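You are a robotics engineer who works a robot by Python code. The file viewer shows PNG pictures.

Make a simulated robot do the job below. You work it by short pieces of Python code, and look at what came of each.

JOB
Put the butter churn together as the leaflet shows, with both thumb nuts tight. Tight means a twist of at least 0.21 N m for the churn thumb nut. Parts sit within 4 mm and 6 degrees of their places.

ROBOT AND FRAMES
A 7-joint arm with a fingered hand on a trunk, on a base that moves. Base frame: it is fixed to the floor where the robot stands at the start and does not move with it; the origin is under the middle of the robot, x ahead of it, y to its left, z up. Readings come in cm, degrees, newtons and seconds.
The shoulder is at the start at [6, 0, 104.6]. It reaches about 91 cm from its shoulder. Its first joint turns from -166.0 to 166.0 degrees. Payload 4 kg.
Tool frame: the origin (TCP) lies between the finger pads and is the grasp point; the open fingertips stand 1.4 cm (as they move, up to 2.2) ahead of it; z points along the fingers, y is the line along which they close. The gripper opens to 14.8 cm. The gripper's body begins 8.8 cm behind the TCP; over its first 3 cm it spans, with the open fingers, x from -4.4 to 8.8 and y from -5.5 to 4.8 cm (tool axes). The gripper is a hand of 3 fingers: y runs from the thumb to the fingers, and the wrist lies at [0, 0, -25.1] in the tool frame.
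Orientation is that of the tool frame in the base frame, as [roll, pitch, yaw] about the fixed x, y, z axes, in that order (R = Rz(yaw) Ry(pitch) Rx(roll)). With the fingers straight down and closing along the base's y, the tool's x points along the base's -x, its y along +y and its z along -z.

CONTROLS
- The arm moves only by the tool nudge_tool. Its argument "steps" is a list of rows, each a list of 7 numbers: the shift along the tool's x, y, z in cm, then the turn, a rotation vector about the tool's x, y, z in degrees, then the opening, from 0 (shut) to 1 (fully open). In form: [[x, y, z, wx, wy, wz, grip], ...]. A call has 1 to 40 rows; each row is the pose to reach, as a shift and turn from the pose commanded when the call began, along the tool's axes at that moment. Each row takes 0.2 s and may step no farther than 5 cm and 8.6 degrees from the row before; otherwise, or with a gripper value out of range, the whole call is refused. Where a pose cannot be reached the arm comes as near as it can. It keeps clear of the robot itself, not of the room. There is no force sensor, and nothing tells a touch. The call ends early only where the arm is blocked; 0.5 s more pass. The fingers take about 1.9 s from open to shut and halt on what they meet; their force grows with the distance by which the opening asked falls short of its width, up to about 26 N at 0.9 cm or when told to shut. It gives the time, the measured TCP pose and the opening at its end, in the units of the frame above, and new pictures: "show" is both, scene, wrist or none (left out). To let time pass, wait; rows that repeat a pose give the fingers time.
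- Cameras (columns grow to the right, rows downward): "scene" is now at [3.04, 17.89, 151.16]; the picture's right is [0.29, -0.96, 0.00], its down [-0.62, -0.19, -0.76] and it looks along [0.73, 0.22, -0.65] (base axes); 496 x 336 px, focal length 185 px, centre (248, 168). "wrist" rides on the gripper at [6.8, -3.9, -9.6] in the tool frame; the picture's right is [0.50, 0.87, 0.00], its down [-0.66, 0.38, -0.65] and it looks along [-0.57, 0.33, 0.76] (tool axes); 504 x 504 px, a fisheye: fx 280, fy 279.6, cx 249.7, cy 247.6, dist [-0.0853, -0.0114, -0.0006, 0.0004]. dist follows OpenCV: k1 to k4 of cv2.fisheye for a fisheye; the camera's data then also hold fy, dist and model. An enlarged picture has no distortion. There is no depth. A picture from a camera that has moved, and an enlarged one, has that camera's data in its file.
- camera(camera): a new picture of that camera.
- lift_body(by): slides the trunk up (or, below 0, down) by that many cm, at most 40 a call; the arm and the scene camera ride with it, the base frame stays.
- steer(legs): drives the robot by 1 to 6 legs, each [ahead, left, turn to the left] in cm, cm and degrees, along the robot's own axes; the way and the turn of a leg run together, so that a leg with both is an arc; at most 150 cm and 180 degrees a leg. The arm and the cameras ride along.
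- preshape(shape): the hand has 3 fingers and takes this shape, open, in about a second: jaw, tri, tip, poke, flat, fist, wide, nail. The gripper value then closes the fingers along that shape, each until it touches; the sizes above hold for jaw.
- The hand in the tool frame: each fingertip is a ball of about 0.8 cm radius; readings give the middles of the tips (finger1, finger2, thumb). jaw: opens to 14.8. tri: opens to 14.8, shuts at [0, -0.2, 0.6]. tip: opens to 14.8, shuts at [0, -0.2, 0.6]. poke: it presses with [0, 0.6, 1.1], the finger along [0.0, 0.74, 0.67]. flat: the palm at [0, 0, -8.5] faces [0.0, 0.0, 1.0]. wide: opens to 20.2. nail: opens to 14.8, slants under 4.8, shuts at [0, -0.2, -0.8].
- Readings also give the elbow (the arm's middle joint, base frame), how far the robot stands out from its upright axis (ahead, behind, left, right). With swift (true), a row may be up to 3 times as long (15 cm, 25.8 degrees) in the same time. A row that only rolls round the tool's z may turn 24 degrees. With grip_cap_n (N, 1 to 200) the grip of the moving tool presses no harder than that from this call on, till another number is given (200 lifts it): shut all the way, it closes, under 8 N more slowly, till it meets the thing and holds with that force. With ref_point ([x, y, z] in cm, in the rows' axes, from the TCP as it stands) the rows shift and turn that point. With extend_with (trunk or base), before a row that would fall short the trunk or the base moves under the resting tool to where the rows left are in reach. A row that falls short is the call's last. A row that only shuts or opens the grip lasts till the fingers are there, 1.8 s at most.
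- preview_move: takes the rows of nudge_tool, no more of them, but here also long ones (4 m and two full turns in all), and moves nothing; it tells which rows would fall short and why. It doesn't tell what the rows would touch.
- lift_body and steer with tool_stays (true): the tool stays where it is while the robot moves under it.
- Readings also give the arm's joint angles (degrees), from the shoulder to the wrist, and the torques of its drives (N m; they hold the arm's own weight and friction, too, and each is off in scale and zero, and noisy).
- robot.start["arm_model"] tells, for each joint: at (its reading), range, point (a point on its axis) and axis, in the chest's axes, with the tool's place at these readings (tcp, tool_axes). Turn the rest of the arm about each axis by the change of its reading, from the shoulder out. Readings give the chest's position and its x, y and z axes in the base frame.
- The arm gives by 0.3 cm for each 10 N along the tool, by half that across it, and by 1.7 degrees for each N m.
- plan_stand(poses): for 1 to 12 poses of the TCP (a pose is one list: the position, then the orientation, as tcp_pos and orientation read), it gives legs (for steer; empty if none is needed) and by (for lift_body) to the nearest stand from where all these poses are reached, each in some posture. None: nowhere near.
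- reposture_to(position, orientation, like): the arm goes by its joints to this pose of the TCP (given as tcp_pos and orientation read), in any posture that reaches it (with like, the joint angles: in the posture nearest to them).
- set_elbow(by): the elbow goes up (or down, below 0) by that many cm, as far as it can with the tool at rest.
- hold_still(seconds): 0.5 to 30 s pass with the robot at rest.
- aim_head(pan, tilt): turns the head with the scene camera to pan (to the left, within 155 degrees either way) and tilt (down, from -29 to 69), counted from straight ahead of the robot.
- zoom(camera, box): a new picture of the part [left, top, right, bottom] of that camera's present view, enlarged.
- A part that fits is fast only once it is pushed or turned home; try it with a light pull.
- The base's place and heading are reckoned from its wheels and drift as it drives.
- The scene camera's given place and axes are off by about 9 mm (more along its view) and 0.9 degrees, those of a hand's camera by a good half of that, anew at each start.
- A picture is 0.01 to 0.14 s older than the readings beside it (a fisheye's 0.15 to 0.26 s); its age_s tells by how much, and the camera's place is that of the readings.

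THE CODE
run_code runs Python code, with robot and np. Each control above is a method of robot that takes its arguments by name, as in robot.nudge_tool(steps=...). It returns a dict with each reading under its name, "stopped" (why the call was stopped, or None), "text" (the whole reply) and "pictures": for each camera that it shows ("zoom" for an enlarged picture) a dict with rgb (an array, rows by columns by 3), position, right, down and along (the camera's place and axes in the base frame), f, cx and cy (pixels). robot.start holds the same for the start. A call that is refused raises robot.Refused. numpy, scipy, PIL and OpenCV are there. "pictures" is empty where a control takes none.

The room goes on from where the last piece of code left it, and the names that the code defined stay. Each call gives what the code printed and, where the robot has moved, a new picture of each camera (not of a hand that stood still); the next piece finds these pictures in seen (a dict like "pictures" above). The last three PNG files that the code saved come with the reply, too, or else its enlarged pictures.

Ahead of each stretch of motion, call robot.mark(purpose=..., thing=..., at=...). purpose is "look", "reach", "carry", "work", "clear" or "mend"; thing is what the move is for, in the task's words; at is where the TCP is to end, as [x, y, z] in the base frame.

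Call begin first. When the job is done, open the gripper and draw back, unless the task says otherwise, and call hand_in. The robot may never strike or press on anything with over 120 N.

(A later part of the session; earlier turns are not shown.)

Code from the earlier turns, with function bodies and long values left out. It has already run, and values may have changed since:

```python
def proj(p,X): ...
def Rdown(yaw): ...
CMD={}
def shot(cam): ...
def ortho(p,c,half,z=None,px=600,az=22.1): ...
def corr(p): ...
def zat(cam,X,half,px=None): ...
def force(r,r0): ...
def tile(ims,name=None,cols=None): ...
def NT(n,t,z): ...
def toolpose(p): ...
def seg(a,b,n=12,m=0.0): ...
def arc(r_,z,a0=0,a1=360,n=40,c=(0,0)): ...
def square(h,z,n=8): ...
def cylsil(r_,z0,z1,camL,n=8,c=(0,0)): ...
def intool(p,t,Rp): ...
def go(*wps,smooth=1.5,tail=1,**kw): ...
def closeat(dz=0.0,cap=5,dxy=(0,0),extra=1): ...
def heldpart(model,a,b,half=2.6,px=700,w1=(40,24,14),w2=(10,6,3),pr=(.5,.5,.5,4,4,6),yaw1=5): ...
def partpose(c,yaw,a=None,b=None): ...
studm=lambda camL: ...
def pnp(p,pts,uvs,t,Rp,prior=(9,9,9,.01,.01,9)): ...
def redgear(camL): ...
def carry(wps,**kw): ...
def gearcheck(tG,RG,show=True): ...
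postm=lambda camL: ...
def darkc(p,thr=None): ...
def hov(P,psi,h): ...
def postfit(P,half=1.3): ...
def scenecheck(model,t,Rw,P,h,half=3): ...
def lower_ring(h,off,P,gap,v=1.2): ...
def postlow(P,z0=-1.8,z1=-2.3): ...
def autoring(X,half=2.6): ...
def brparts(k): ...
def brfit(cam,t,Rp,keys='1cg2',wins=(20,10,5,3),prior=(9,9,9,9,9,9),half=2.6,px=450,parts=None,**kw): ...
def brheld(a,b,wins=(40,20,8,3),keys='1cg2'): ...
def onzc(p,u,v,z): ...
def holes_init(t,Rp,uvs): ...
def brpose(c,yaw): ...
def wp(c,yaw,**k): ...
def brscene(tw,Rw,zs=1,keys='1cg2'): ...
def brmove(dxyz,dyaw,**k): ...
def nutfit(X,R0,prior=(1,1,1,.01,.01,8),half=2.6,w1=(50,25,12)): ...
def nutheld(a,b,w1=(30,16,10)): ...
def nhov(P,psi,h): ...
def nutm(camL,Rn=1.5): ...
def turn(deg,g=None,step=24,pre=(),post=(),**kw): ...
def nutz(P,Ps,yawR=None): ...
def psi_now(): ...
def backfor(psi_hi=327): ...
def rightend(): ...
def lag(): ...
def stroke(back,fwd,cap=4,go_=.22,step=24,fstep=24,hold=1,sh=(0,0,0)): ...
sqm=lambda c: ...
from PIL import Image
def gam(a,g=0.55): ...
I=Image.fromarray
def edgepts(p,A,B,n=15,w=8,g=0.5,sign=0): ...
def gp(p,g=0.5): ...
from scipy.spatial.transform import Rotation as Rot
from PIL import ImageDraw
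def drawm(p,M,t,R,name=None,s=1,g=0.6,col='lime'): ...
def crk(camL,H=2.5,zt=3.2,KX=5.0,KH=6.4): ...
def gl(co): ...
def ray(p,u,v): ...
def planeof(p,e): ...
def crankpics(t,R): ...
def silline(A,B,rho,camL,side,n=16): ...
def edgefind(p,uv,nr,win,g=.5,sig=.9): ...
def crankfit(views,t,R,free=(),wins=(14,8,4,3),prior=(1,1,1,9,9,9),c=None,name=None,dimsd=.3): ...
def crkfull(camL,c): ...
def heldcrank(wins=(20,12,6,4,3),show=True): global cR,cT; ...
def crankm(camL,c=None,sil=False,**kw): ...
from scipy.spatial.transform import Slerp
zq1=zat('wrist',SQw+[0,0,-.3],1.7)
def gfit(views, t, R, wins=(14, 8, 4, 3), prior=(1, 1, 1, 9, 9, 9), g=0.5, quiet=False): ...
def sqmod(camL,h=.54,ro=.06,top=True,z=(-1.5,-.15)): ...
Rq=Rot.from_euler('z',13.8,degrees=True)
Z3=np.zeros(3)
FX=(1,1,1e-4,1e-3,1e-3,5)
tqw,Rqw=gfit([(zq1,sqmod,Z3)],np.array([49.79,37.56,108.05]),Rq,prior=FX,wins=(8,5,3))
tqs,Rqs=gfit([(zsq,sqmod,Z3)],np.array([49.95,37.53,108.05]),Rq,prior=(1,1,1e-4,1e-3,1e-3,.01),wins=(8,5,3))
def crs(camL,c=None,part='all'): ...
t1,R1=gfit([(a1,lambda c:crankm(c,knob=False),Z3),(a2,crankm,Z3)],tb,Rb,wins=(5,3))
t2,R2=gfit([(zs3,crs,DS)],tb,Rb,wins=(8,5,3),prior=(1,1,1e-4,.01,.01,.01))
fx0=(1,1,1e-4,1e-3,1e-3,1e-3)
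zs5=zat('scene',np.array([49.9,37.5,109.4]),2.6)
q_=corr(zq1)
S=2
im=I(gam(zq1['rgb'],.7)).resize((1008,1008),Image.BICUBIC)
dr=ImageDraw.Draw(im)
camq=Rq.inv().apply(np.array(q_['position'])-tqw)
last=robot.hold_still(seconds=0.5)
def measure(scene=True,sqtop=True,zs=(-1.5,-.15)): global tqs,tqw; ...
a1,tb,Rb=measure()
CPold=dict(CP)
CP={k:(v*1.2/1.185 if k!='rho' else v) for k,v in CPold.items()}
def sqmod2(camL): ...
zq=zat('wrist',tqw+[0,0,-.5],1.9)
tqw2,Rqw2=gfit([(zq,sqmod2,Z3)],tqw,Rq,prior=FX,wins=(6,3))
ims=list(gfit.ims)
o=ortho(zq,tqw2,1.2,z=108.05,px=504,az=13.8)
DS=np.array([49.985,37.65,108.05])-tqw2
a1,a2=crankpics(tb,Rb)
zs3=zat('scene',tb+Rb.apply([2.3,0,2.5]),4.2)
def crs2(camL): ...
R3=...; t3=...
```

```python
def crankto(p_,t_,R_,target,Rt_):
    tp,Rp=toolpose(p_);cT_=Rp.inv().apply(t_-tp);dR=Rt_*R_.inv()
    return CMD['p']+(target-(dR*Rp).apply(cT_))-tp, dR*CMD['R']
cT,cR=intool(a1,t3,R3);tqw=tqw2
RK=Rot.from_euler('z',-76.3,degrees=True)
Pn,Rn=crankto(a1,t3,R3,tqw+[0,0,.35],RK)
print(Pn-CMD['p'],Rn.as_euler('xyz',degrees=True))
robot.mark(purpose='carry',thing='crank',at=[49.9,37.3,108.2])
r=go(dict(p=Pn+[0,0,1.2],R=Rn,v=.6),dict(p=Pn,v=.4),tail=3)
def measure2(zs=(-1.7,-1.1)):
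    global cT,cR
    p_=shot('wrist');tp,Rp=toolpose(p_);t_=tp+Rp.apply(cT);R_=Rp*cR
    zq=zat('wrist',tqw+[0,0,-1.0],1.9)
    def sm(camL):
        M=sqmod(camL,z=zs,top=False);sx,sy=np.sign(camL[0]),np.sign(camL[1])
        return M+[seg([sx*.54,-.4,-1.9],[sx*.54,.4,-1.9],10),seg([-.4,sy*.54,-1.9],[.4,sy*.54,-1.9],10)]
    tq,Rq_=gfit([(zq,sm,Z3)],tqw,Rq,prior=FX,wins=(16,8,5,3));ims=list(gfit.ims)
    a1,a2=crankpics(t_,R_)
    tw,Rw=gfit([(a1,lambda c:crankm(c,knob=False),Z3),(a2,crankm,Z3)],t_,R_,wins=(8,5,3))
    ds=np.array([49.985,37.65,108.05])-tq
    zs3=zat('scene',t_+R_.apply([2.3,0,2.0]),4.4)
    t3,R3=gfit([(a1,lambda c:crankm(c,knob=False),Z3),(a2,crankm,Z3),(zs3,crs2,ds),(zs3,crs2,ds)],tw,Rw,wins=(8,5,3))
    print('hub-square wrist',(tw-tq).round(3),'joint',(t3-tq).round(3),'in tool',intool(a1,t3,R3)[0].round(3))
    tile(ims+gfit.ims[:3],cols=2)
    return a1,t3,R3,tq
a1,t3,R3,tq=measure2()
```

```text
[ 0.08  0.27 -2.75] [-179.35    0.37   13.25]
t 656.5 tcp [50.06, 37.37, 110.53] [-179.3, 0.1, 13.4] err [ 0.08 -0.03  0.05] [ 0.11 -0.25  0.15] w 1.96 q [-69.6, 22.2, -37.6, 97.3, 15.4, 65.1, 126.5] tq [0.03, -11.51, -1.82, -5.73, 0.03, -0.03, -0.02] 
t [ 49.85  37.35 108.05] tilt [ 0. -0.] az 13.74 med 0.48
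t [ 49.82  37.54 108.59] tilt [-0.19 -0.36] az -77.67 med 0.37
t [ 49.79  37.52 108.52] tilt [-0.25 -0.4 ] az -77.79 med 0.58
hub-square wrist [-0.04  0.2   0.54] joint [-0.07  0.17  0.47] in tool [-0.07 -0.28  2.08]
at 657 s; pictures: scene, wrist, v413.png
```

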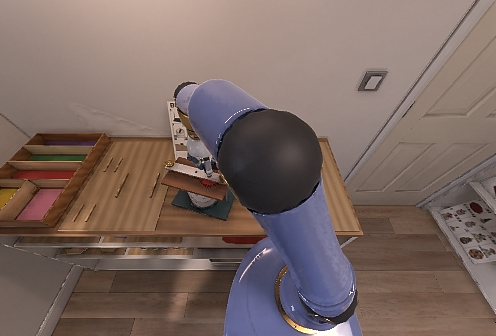

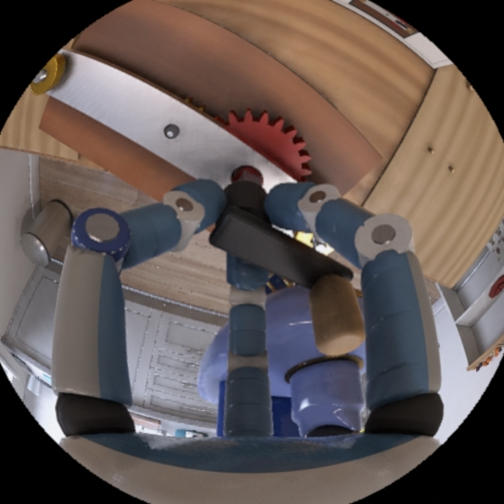

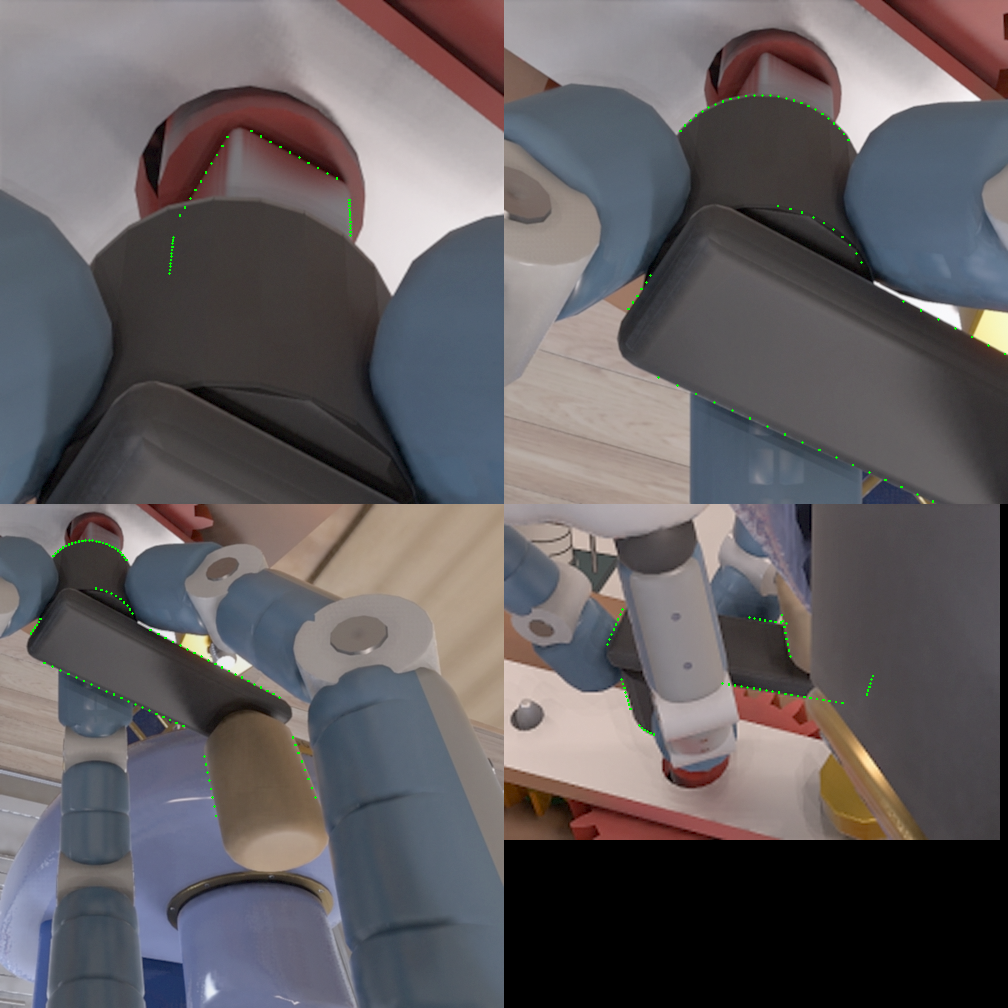

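```python
cT,cR=intool(a1,t3,R3);tqw=tq
Pn,Rn=crankto(a1,t3+[.015,.01,0],R3,tqw+[0,0,.2],Rot.from_euler('z',-76.6,degrees=True))
print(Pn-CMD['p'],Rn.as_euler('xyz',degrees=True))
r=go(dict(p=Pn,R=Rn,T=2),tail=3)
def measure2(zs=(-1.7,-1.25),scene=True):
    p_=shot('wrist');tp,Rp=toolpose(p_);t_=tp+Rp.apply(cT);R_=Rp*cR
    zq=zat('wrist',tqw+[0,0,-1.3],1.7)
    def sm(camL):
        return [seg([.54,-.4,-1.9],[.54,.42,-1.9],14),seg([-.05,.54,-1.9],[.42,.54,-1.9],10)]
    tq,Rq_=gfit([(zq,sm,Z3)],tqw,Rq,prior=(1,1,1e-4,1e-3,1e-3,1e-3),wins=(16,8,5,3));ims=list(gfit.ims)
    a1,a2=crankpics(t_,R_)
    tw,Rw=gfit([(a1,lambda c:crankm(c,knob=False),Z3),(a2,crankm,Z3)],t_,R_,wins=(8,5,3));ims+=gfit.ims
    print('hub-square wrist',(tw-tq).round(3),'in tool',intool(a1,tw,Rw)[0].round(3))
    if scene:
        ds=np.array([49.985,37.65,108.05])-tq
        zs3=zat('scene',t_+R_.apply([1,0,1.5]),3.6)
        def cs(camL):
            M=crs(camL);return [M[0],M[4],(M[2][0][:8],M[2][1][:8]),M[3],arc(CP['R'],0,-125,-100,6)]
        ts_,_=gfit([(zs3,cs,ds)],tw,Rw,prior=fx0,wins=(10,5,3));ims+=gfit.ims
        print('hub-square scene',(ts_-tq).round(3))
    tile(ims,cols=2)
    return a1,tw,Rw,tq
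a1,t3,R3,tq=measure2()
```

```text
[ 0.06 -0.17 -0.27] [-179.69    0.7    14.43]
t 658.1 tcp [49.99, 37.12, 110.16] [-179.4, 0.7, 14.6] err [-0.05 -0.12 -0.05] [0.28 0.07 0.16] w 2.05 q [-68.8, 22.6, -37.2, 97.3, 15.6, 65.4, 124.8] tq [0.03, -11.77, -1.76, -5.92, 0.03, 0.02, 0.01] 
t [ 49.87  37.42 108.05] tilt [ 0. -0.] az 13.8 med 0.14
t [ 49.89  37.27 108.24] tilt [1.36 1.46] az -76.05 med 0.32
hub-square wrist [ 0.02 -0.15  0.19] in tool [-0.08 -0.26  2.  ]
t [ 49.82  37.23 108.24] tilt [1.36 1.46] az -76.05 med 0.37
hub-square scene [-0.05 -0.2   0.19]
at 658 s; pictures: scene, wrist, v414.png
```

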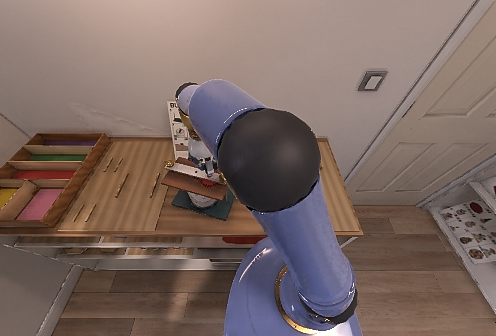

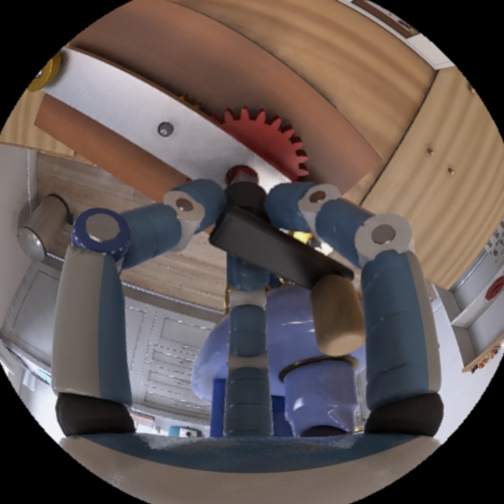

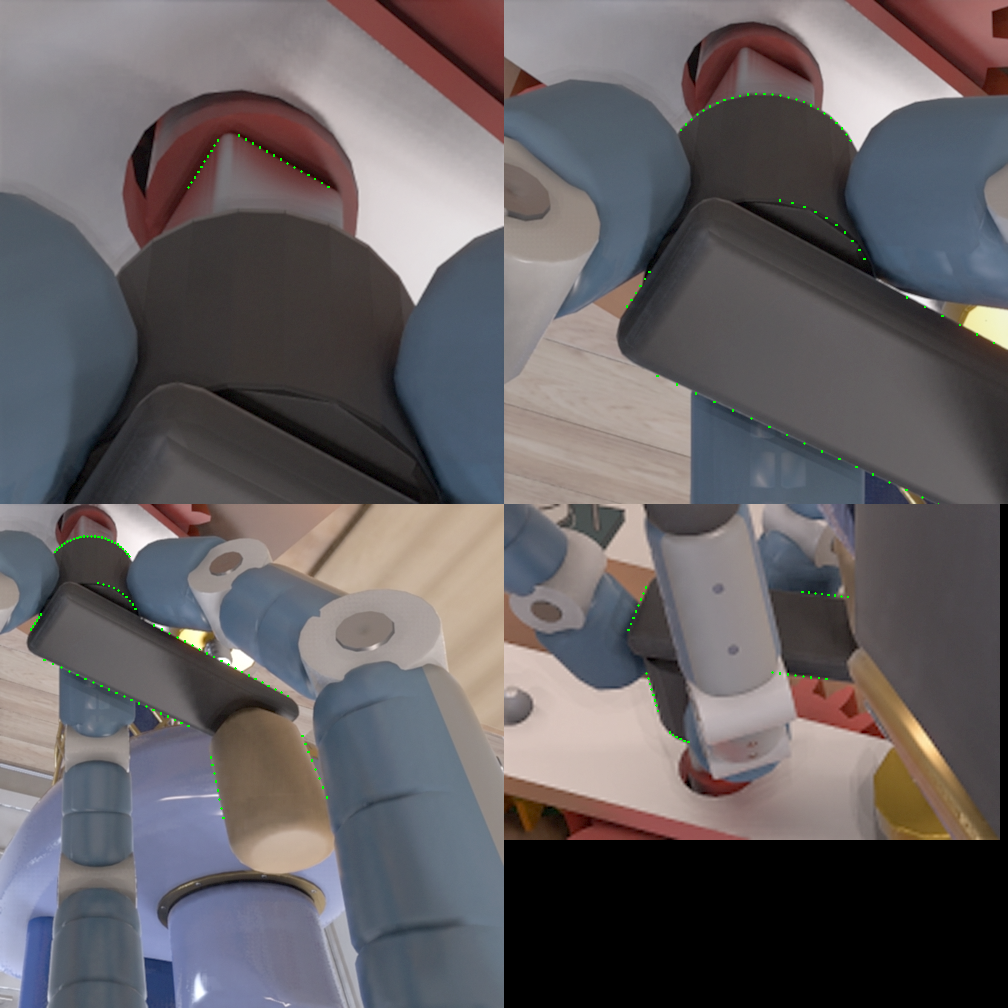

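```python
cT,cR=intool(a1,t3,R3);tqw=tq
half=Slerp([0,1],Rot.concatenate([R3,Rot.from_euler('z',-76.3,degrees=True)]))(.55)
Pn,Rn=crankto(a1,t3,R3,t3+[.01,.12,0],half)
print(Pn,Pn-CMD['p'],Rn.as_euler('xyz',degrees=True))
robot.mark(purpose='carry',thing='crank',at=[50.0,37.3,108.2])
r0=last
r=go(dict(p=Pn,R=Rn,T=2),dict(d=[0,0,-.7],v=.18),tail=2)
print(force(r,r0),r['fingertips'])
a1,t3,R3,tq=measure2(scene=False)
```

```text
[ 50.02  37.33 110.21] [-0.02  0.09 -0.  ] [-179.09   -0.23   14.31]
t 660.2 tcp [50.02, 37.27, 109.56] [-179.1, -0.6, 14.5] err [-0.   -0.06  0.05] [ 0.09 -0.36  0.19] w 2.04 q [-69.5, 22.4, -37.2, 98.8, 15.4, 62.9, 125.4] tq [0.03, -11.67, -1.82, -5.6, 0.02, -0.05, 0.0] 
[-0.22 -0.11  0.86] [[1.38, 0.84, 0.59], [-1.37, 0.8, 0.52], [-0.01, -1.99, 0.55]]
t [ 49.9   37.4  108.05] tilt [ 0. -0.] az 13.8 med 0.59
t [ 49.88  37.46 107.6 ] tilt [0.1 0. ] az -75.96 med 0.53
hub-square wrist [-0.02  0.07 -0.45] in tool [-0.04 -0.28  1.98]
at 660 s; pictures: scene, wrist, v415.png
```

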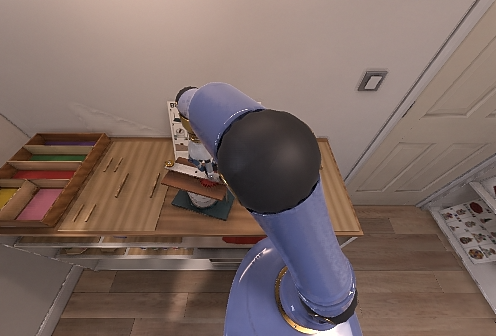

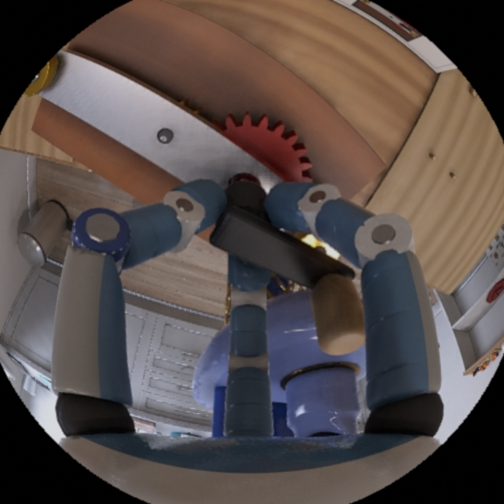

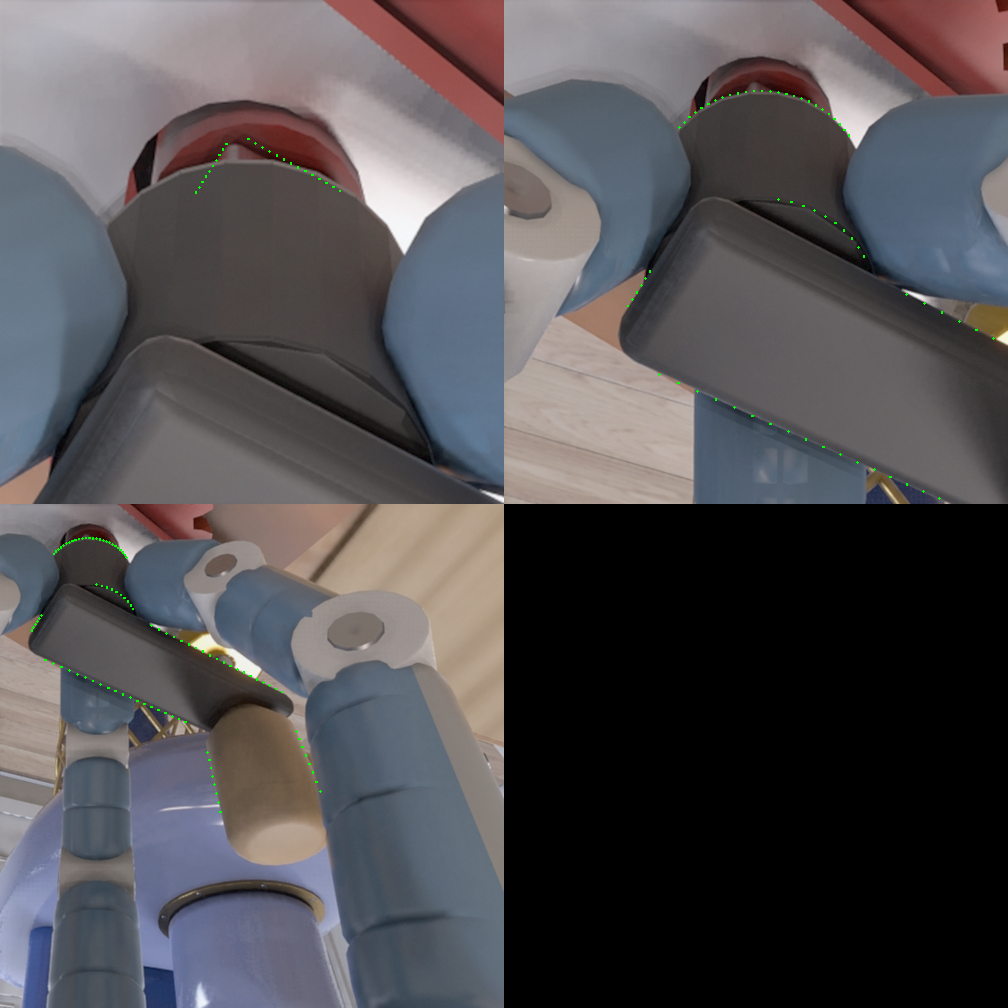

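```python
r0=last
r=go(dict(d=[0,-.03,-1.6],v=.32),tail=2)
print(force(r,r0),r['fingertips'])
def measure3():
    p_=shot('wrist');tp,Rp=toolpose(p_);t_=tp+Rp.apply(cT);R_=Rp*cR
    a1,a2=crankpics(t_,R_)
    tw,Rw=gfit([(a1,lambda c:crankm(c,knob=False),Z3),(a2,crankm,Z3)],t_,R_,wins=(14,8,5,3));ims=list(gfit.ims)
    print('hub-square wrist',(tw-tqw).round(3),'in tool',intool(a1,tw,Rw)[0].round(3))
    zs3=zat('scene',t_+R_.apply([1,0,1.5]),3.6)
    tile(ims+[I(gam(zs3['rgb'],.6))],cols=2)
    return a1,tw,Rw
a1,t3,R3=measure3()
```

```text
t 662.1 tcp [49.91, 37.06, 108.03] [-179.0, -0.6, 14.5] err [-0.11 -0.24  0.12] [ 0.18 -0.34  0.2 ] w 2.05 q [-69.1, 23.2, -36.7, 100.5, 16.1, 60.4, 124.7] tq [0.17, -9.93, -1.55, -4.01, -0.05, 0.04, 0.01] 
[-0.05  0.45  4.64] [[1.38, 0.84, 0.59], [-1.37, 0.8, 0.52], [-0.01, -1.99, 0.55]]
t [ 49.89  37.38 106.13] tilt [-1.24  0.05] az -75.44 med 0.53
hub-square wrist [ 0.02 -0.04 -1.92] in tool [-0.01 -0.24  1.9 ]
at 662 s; pictures: scene, wrist, v416.png
```

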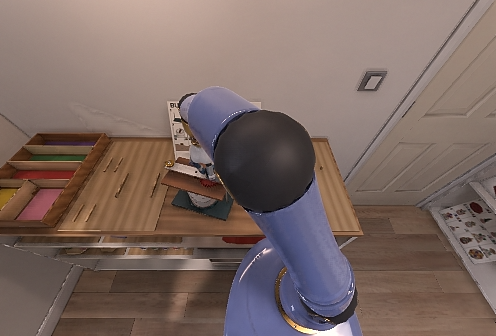

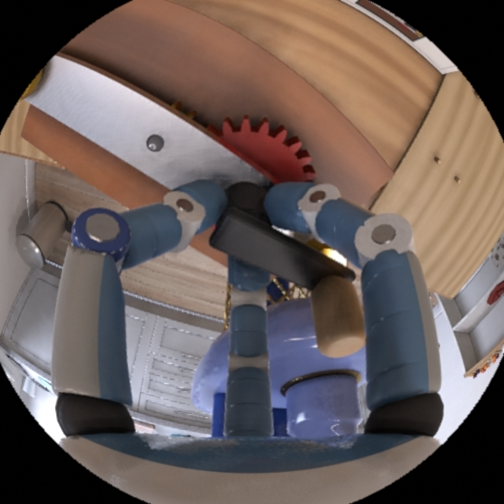

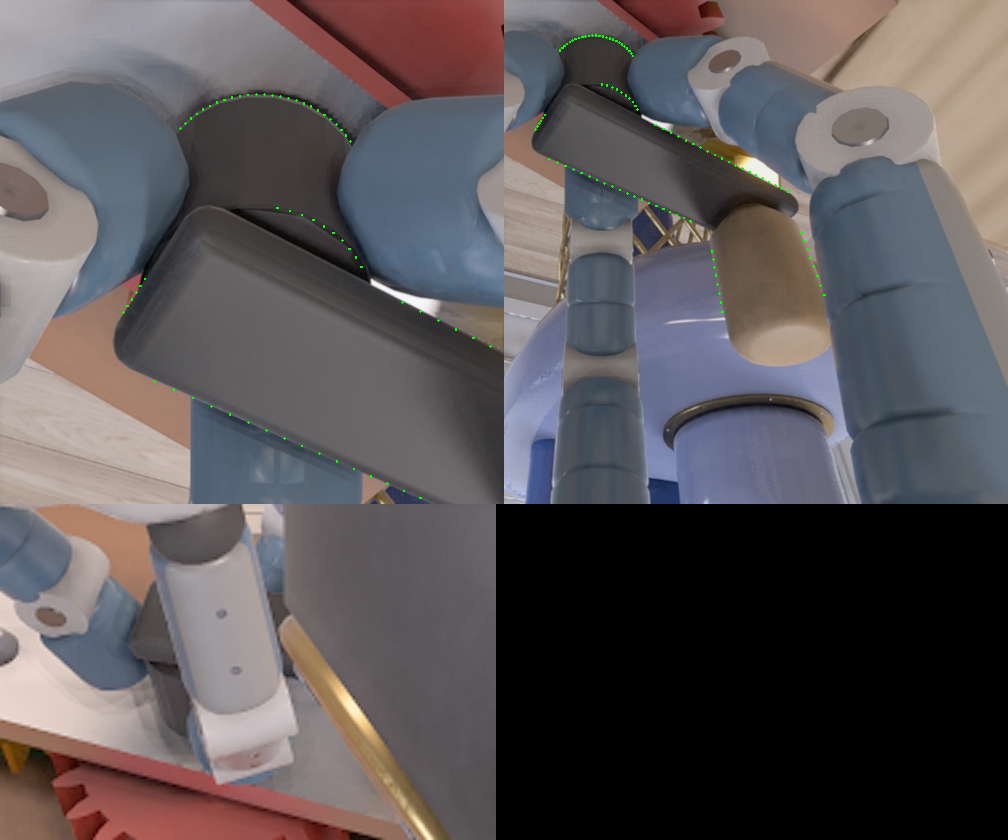

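```python
robot.mark(purpose='clear',thing='crank',at=[50.0,37.3,116.0])
r=go(dict(d=[0,0,.12],g=.29,T=3),dict(d=[0,0,3.2],v=1.2),dict(d=[0,0,4.8],v=2.2),tail=2)
a1,a2=crankpics(t3,R3)
tw,Rw=gfit([(a1,lambda c:crankm(c,knob=False,sil=True,xf=2.5,x1=2.5),Z3),(a2,lambda c:crankm(c,x1=2.5),Z3)],t3,R3,wins=(20,12,8,5,3))
tile(gfit.ims)
```

```text
t 665.5 tcp [50.06, 37.2, 116.03] [-179.1, -0.6, 14.4] err [ 0.04 -0.1  -0.  ] [ 0.09 -0.36  0.09] w 4.18 q [-69.9, 18.7, -37.8, 91.6, 12.2, 72.8, 128.0] tq [0.27, -10.44, -1.5, -6.17, 0.04, -0.03, -0.04] 
t [ 49.88  37.39 106.06] tilt [-0.27 -4.34] az -75.78 med 0.41
at 666 s; pictures: scene, wrist, v417.png
```

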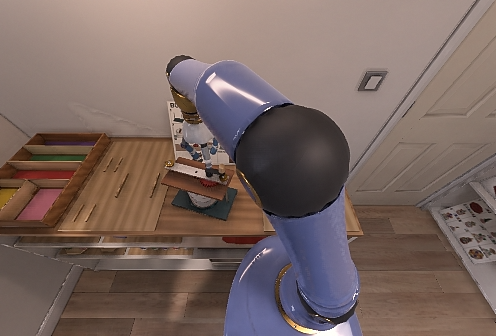

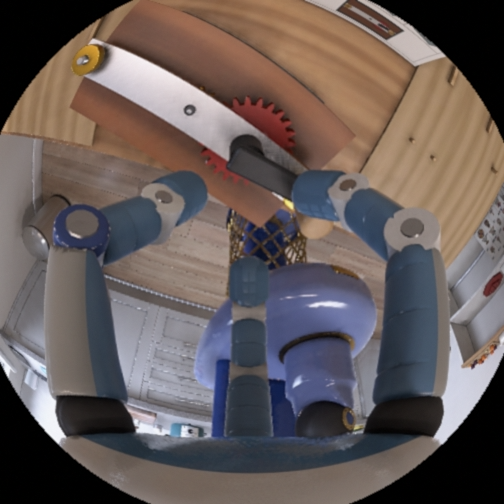

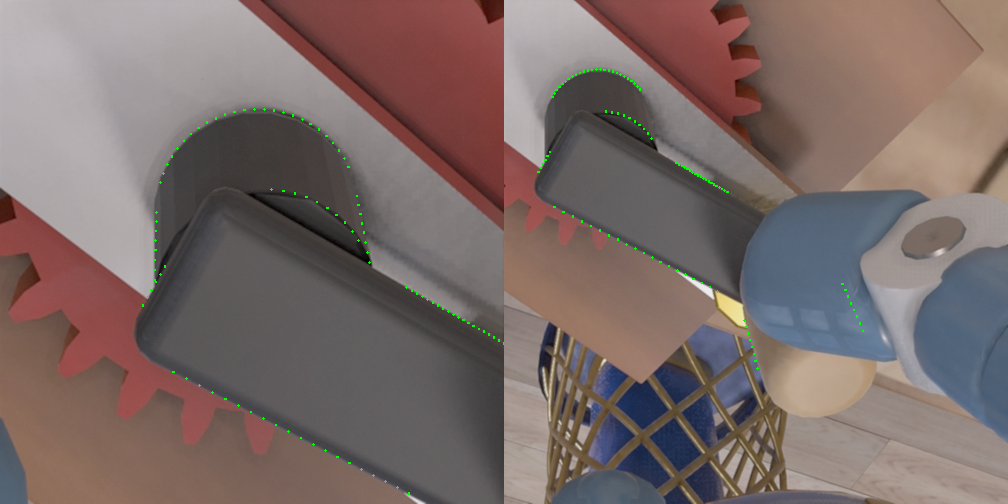

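```python
Pe=NT(58,-12,119)
robot.mark(purpose='clear',thing='butter churn',at=np.round(Pe,1).tolist())
r=carry([dict(p=CMD['p']+[1.0,-4,2.2],R=Rdown(16),g=.45,v=2.5),dict(p=Pe,R=Rdown(22),g=1.0,v=3.5)])
last=robot.hold_still(seconds=1.0)
zA=zat('scene',np.array([49.3,42.7,99.0]),17)
zB=zat('scene',np.array([50.3,35.3,108.5]),5.0)
I(gam(zA['rgb'],.75)).resize((1240,840),Image.BICUBIC).save('o1.png')
I(gam(zB['rgb'],.65)).resize((1240,840),Image.BICUBIC).save('o2.png')
```

```text
t 668.4 tcp [58.21, 10.62, 119.06] [180.0, 0.0, 21.7] err [-0.03 -0.06  0.06] [-0.  -0.  -0.3] w 13.83 q [-60.7, -10.8, -51.0, 112.5, -8.7, 74.4, 103.0] tq [-0.07, -1.68, 1.37, -6.1, 0.01, -0.02, 0.02]
at 669 s; pictures: scene, wrist, o1.png, o2.png
```

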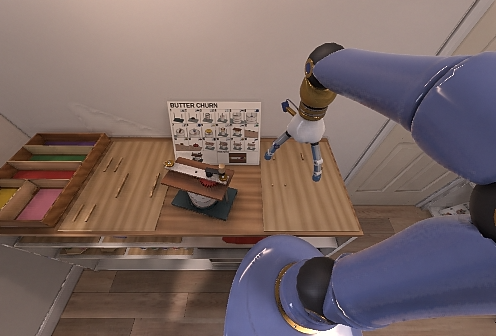

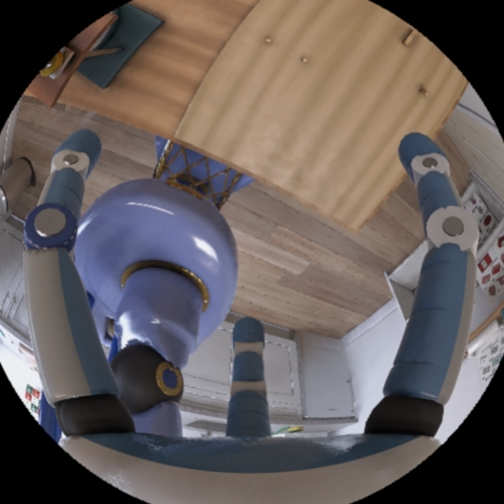

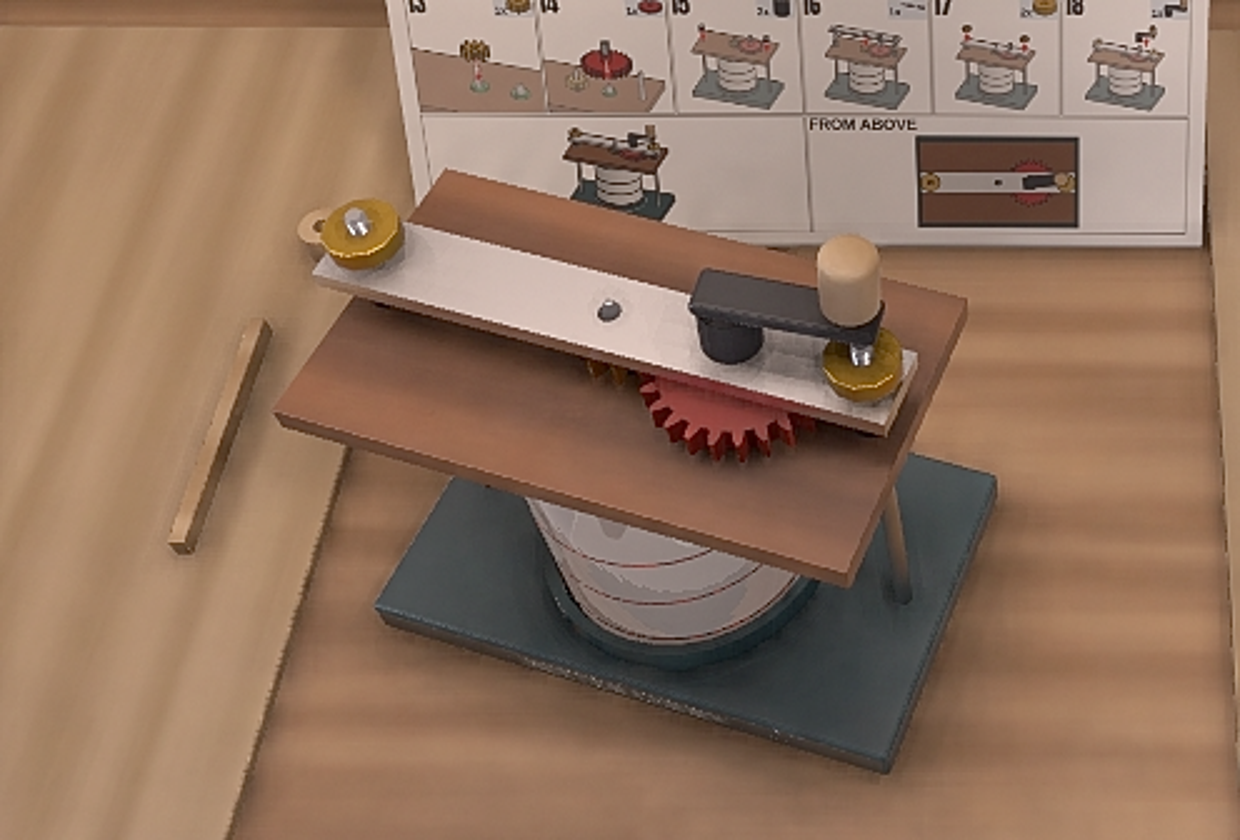

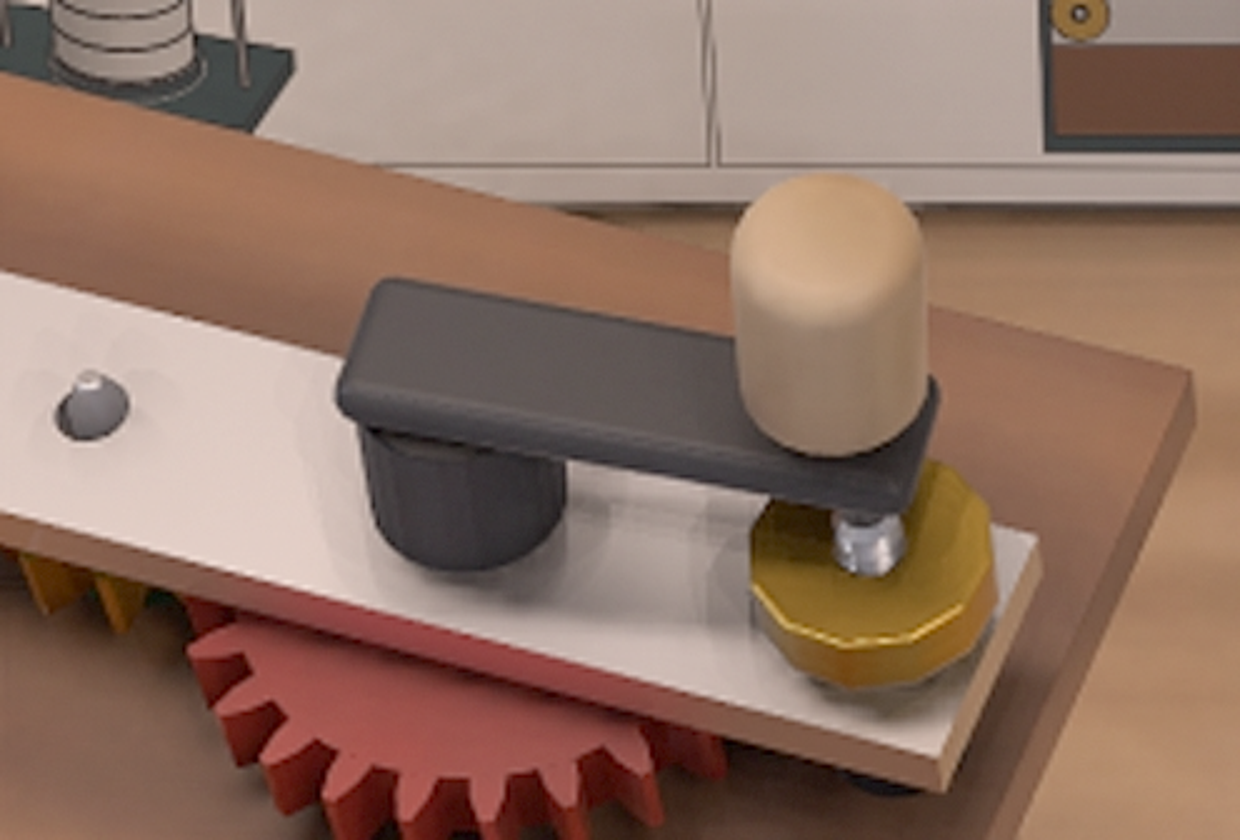

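```python
def crs3(camL):
    c=CP;ro=c['rho'];w=c['w'];az=np.degrees(np.arctan2(camL[1],camL[0]))
    return cylsil(c['R'],.2,1.1,camL)+cylsil(c['KR'],4.2,5.6,camL,c=(c['KX'],0))+[arc(c['R'],0,az-70,az+70,16),
       silline([1.8,-w+ro,c['z0']+ro],[4.2,-w+ro,c['z0']+ro],ro,camL,[0,-1,-1],20),
       silline([-.8,w-ro,c['z1']-ro],[3.0,w-ro,c['z1']-ro],ro,camL,[0,1,1],20),
       silline([c['xr']+ro,-.6,c['z1']-ro],[c['xr']+ro,.6,c['z1']-ro],ro,camL,[-1,0,1],8)]
ds=np.array([49.985,37.65,108.05])-tqw
ts_,Rs_=gfit([(zB,crs3,ds)],tw,Rw,wins=(12,8,5,3),prior=(1,1,.02,9,9,9));ims=list(gfit.ims)
tj,Rj=gfit([(zB,crs3,ds),(a1,lambda c:crankm(c,knob=False,sil=True,xf=2.5,x1=2.5),Z3)],ts_,Rs_,wins=(8,5,3));ims+=gfit.ims[:1]
print('lean',np.degrees(np.arccos(Rs_.apply([0,0,1])[2])),np.degrees(np.arccos(Rj.apply([0,0,1])[2])))
zr=robot.zoom(camera='scene',box=[145,148,190,178])['pictures']['zoom']
zt=robot.zoom(camera='scene',box=[50,128,200,238])['pictures']['zoom']
zt2=robot.zoom(camera='scene',box=[235,128,385,238])['pictures']['zoom']
zl=robot.zoom(camera='scene',box=[162,97,266,168])['pictures']['zoom']
tile(ims+[I(zr['rgb']),I(zt['rgb']),I(zt2['rgb'])],cols=2)
I(zl['rgb']).resize((1488,1008),Image.BICUBIC).save('o1.png')
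```

```text
t [ 49.9   37.5  106.06] tilt [ 0.75 -3.41] az -76.42 med 0.31
t [ 49.9   37.41 106.12] tilt [-0.31 -3.2 ] az -75.8 med 0.55
lean 3.490580558913444 3.219404216995561
at 669 s; pictures: v418.png, o1.png
```

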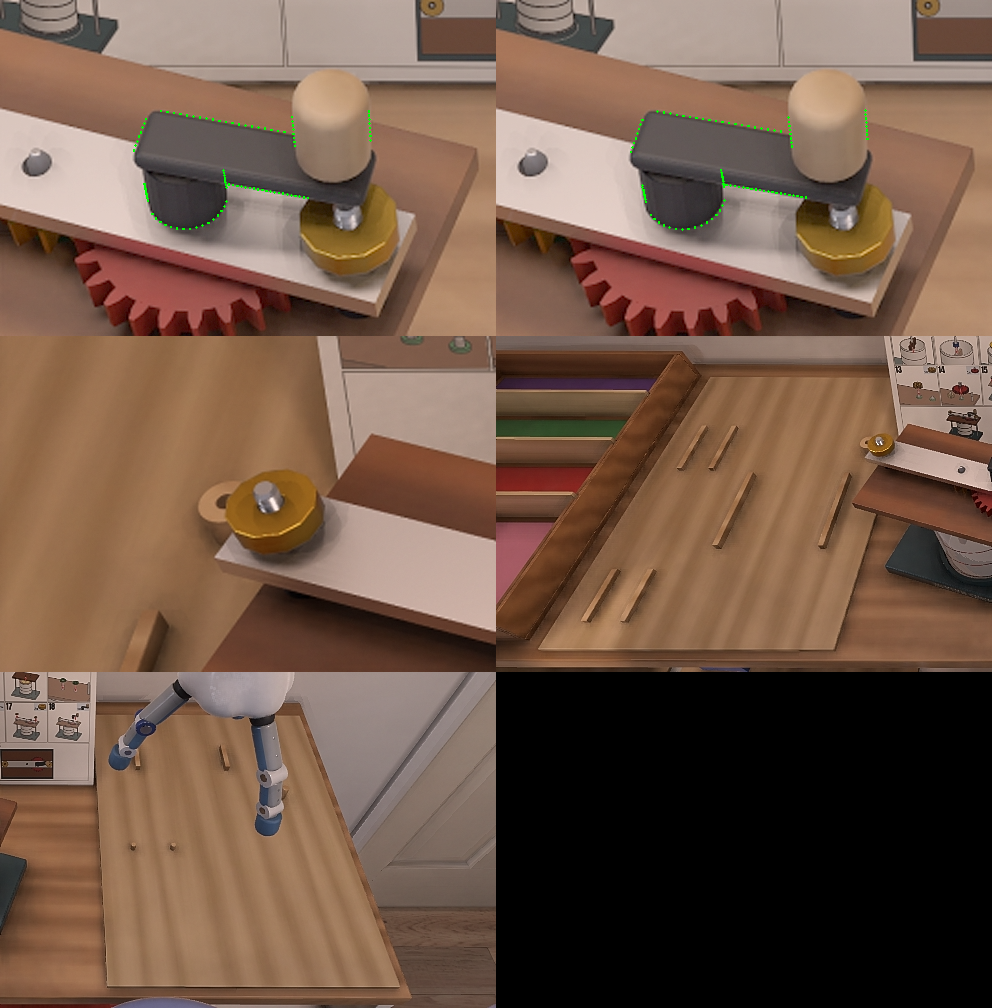

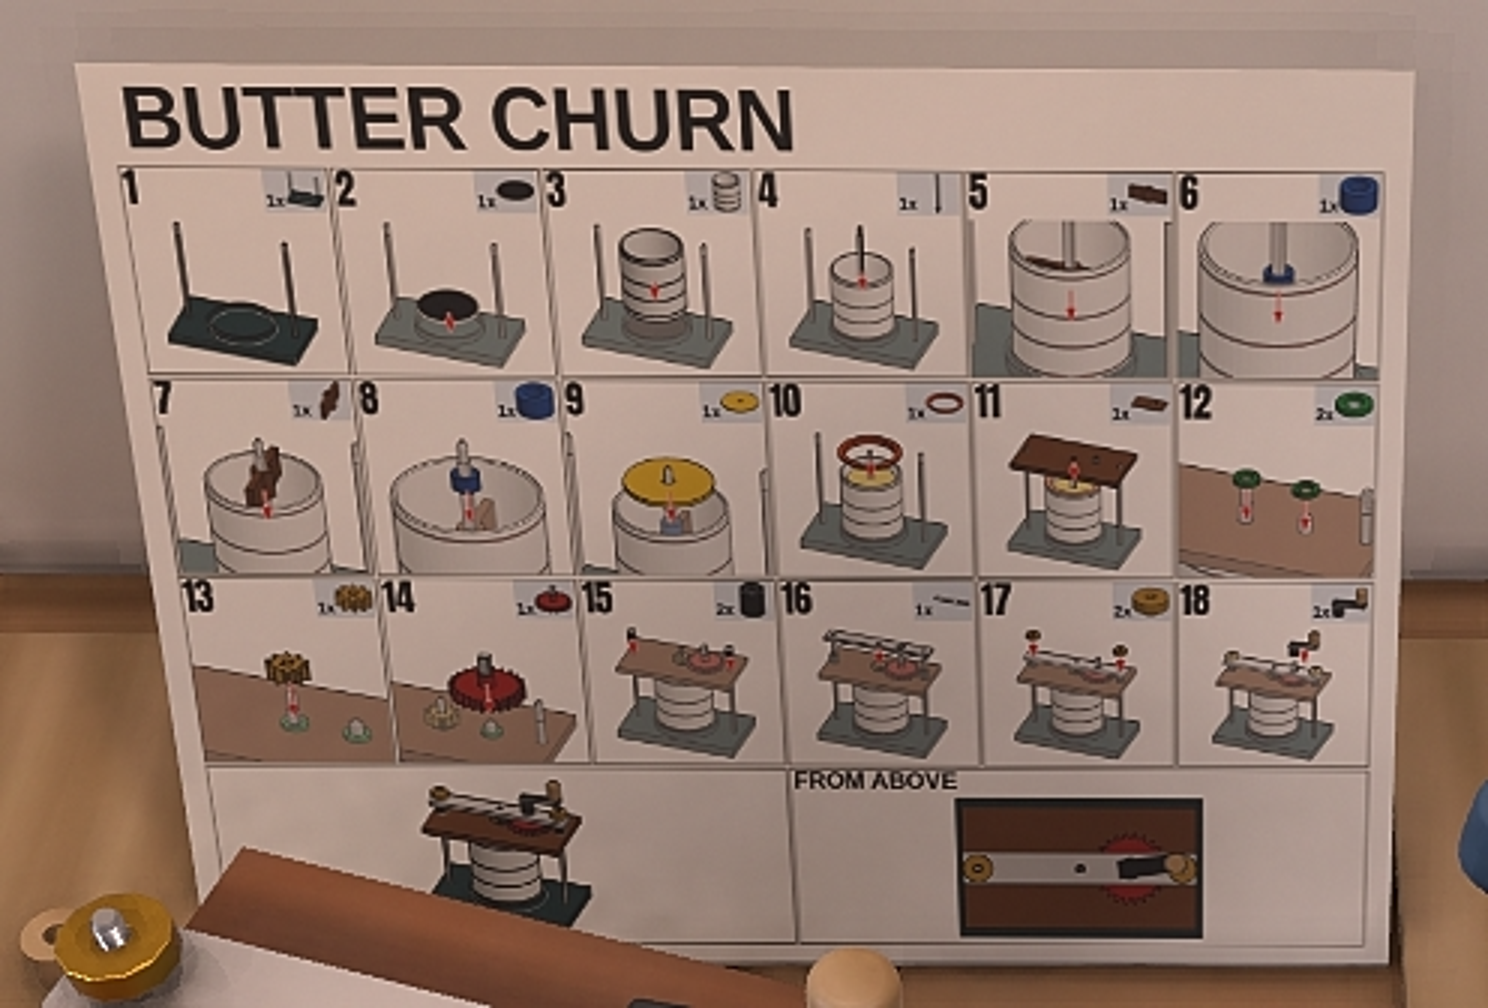

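Request:
hand_in()

```text
Handed in.
```

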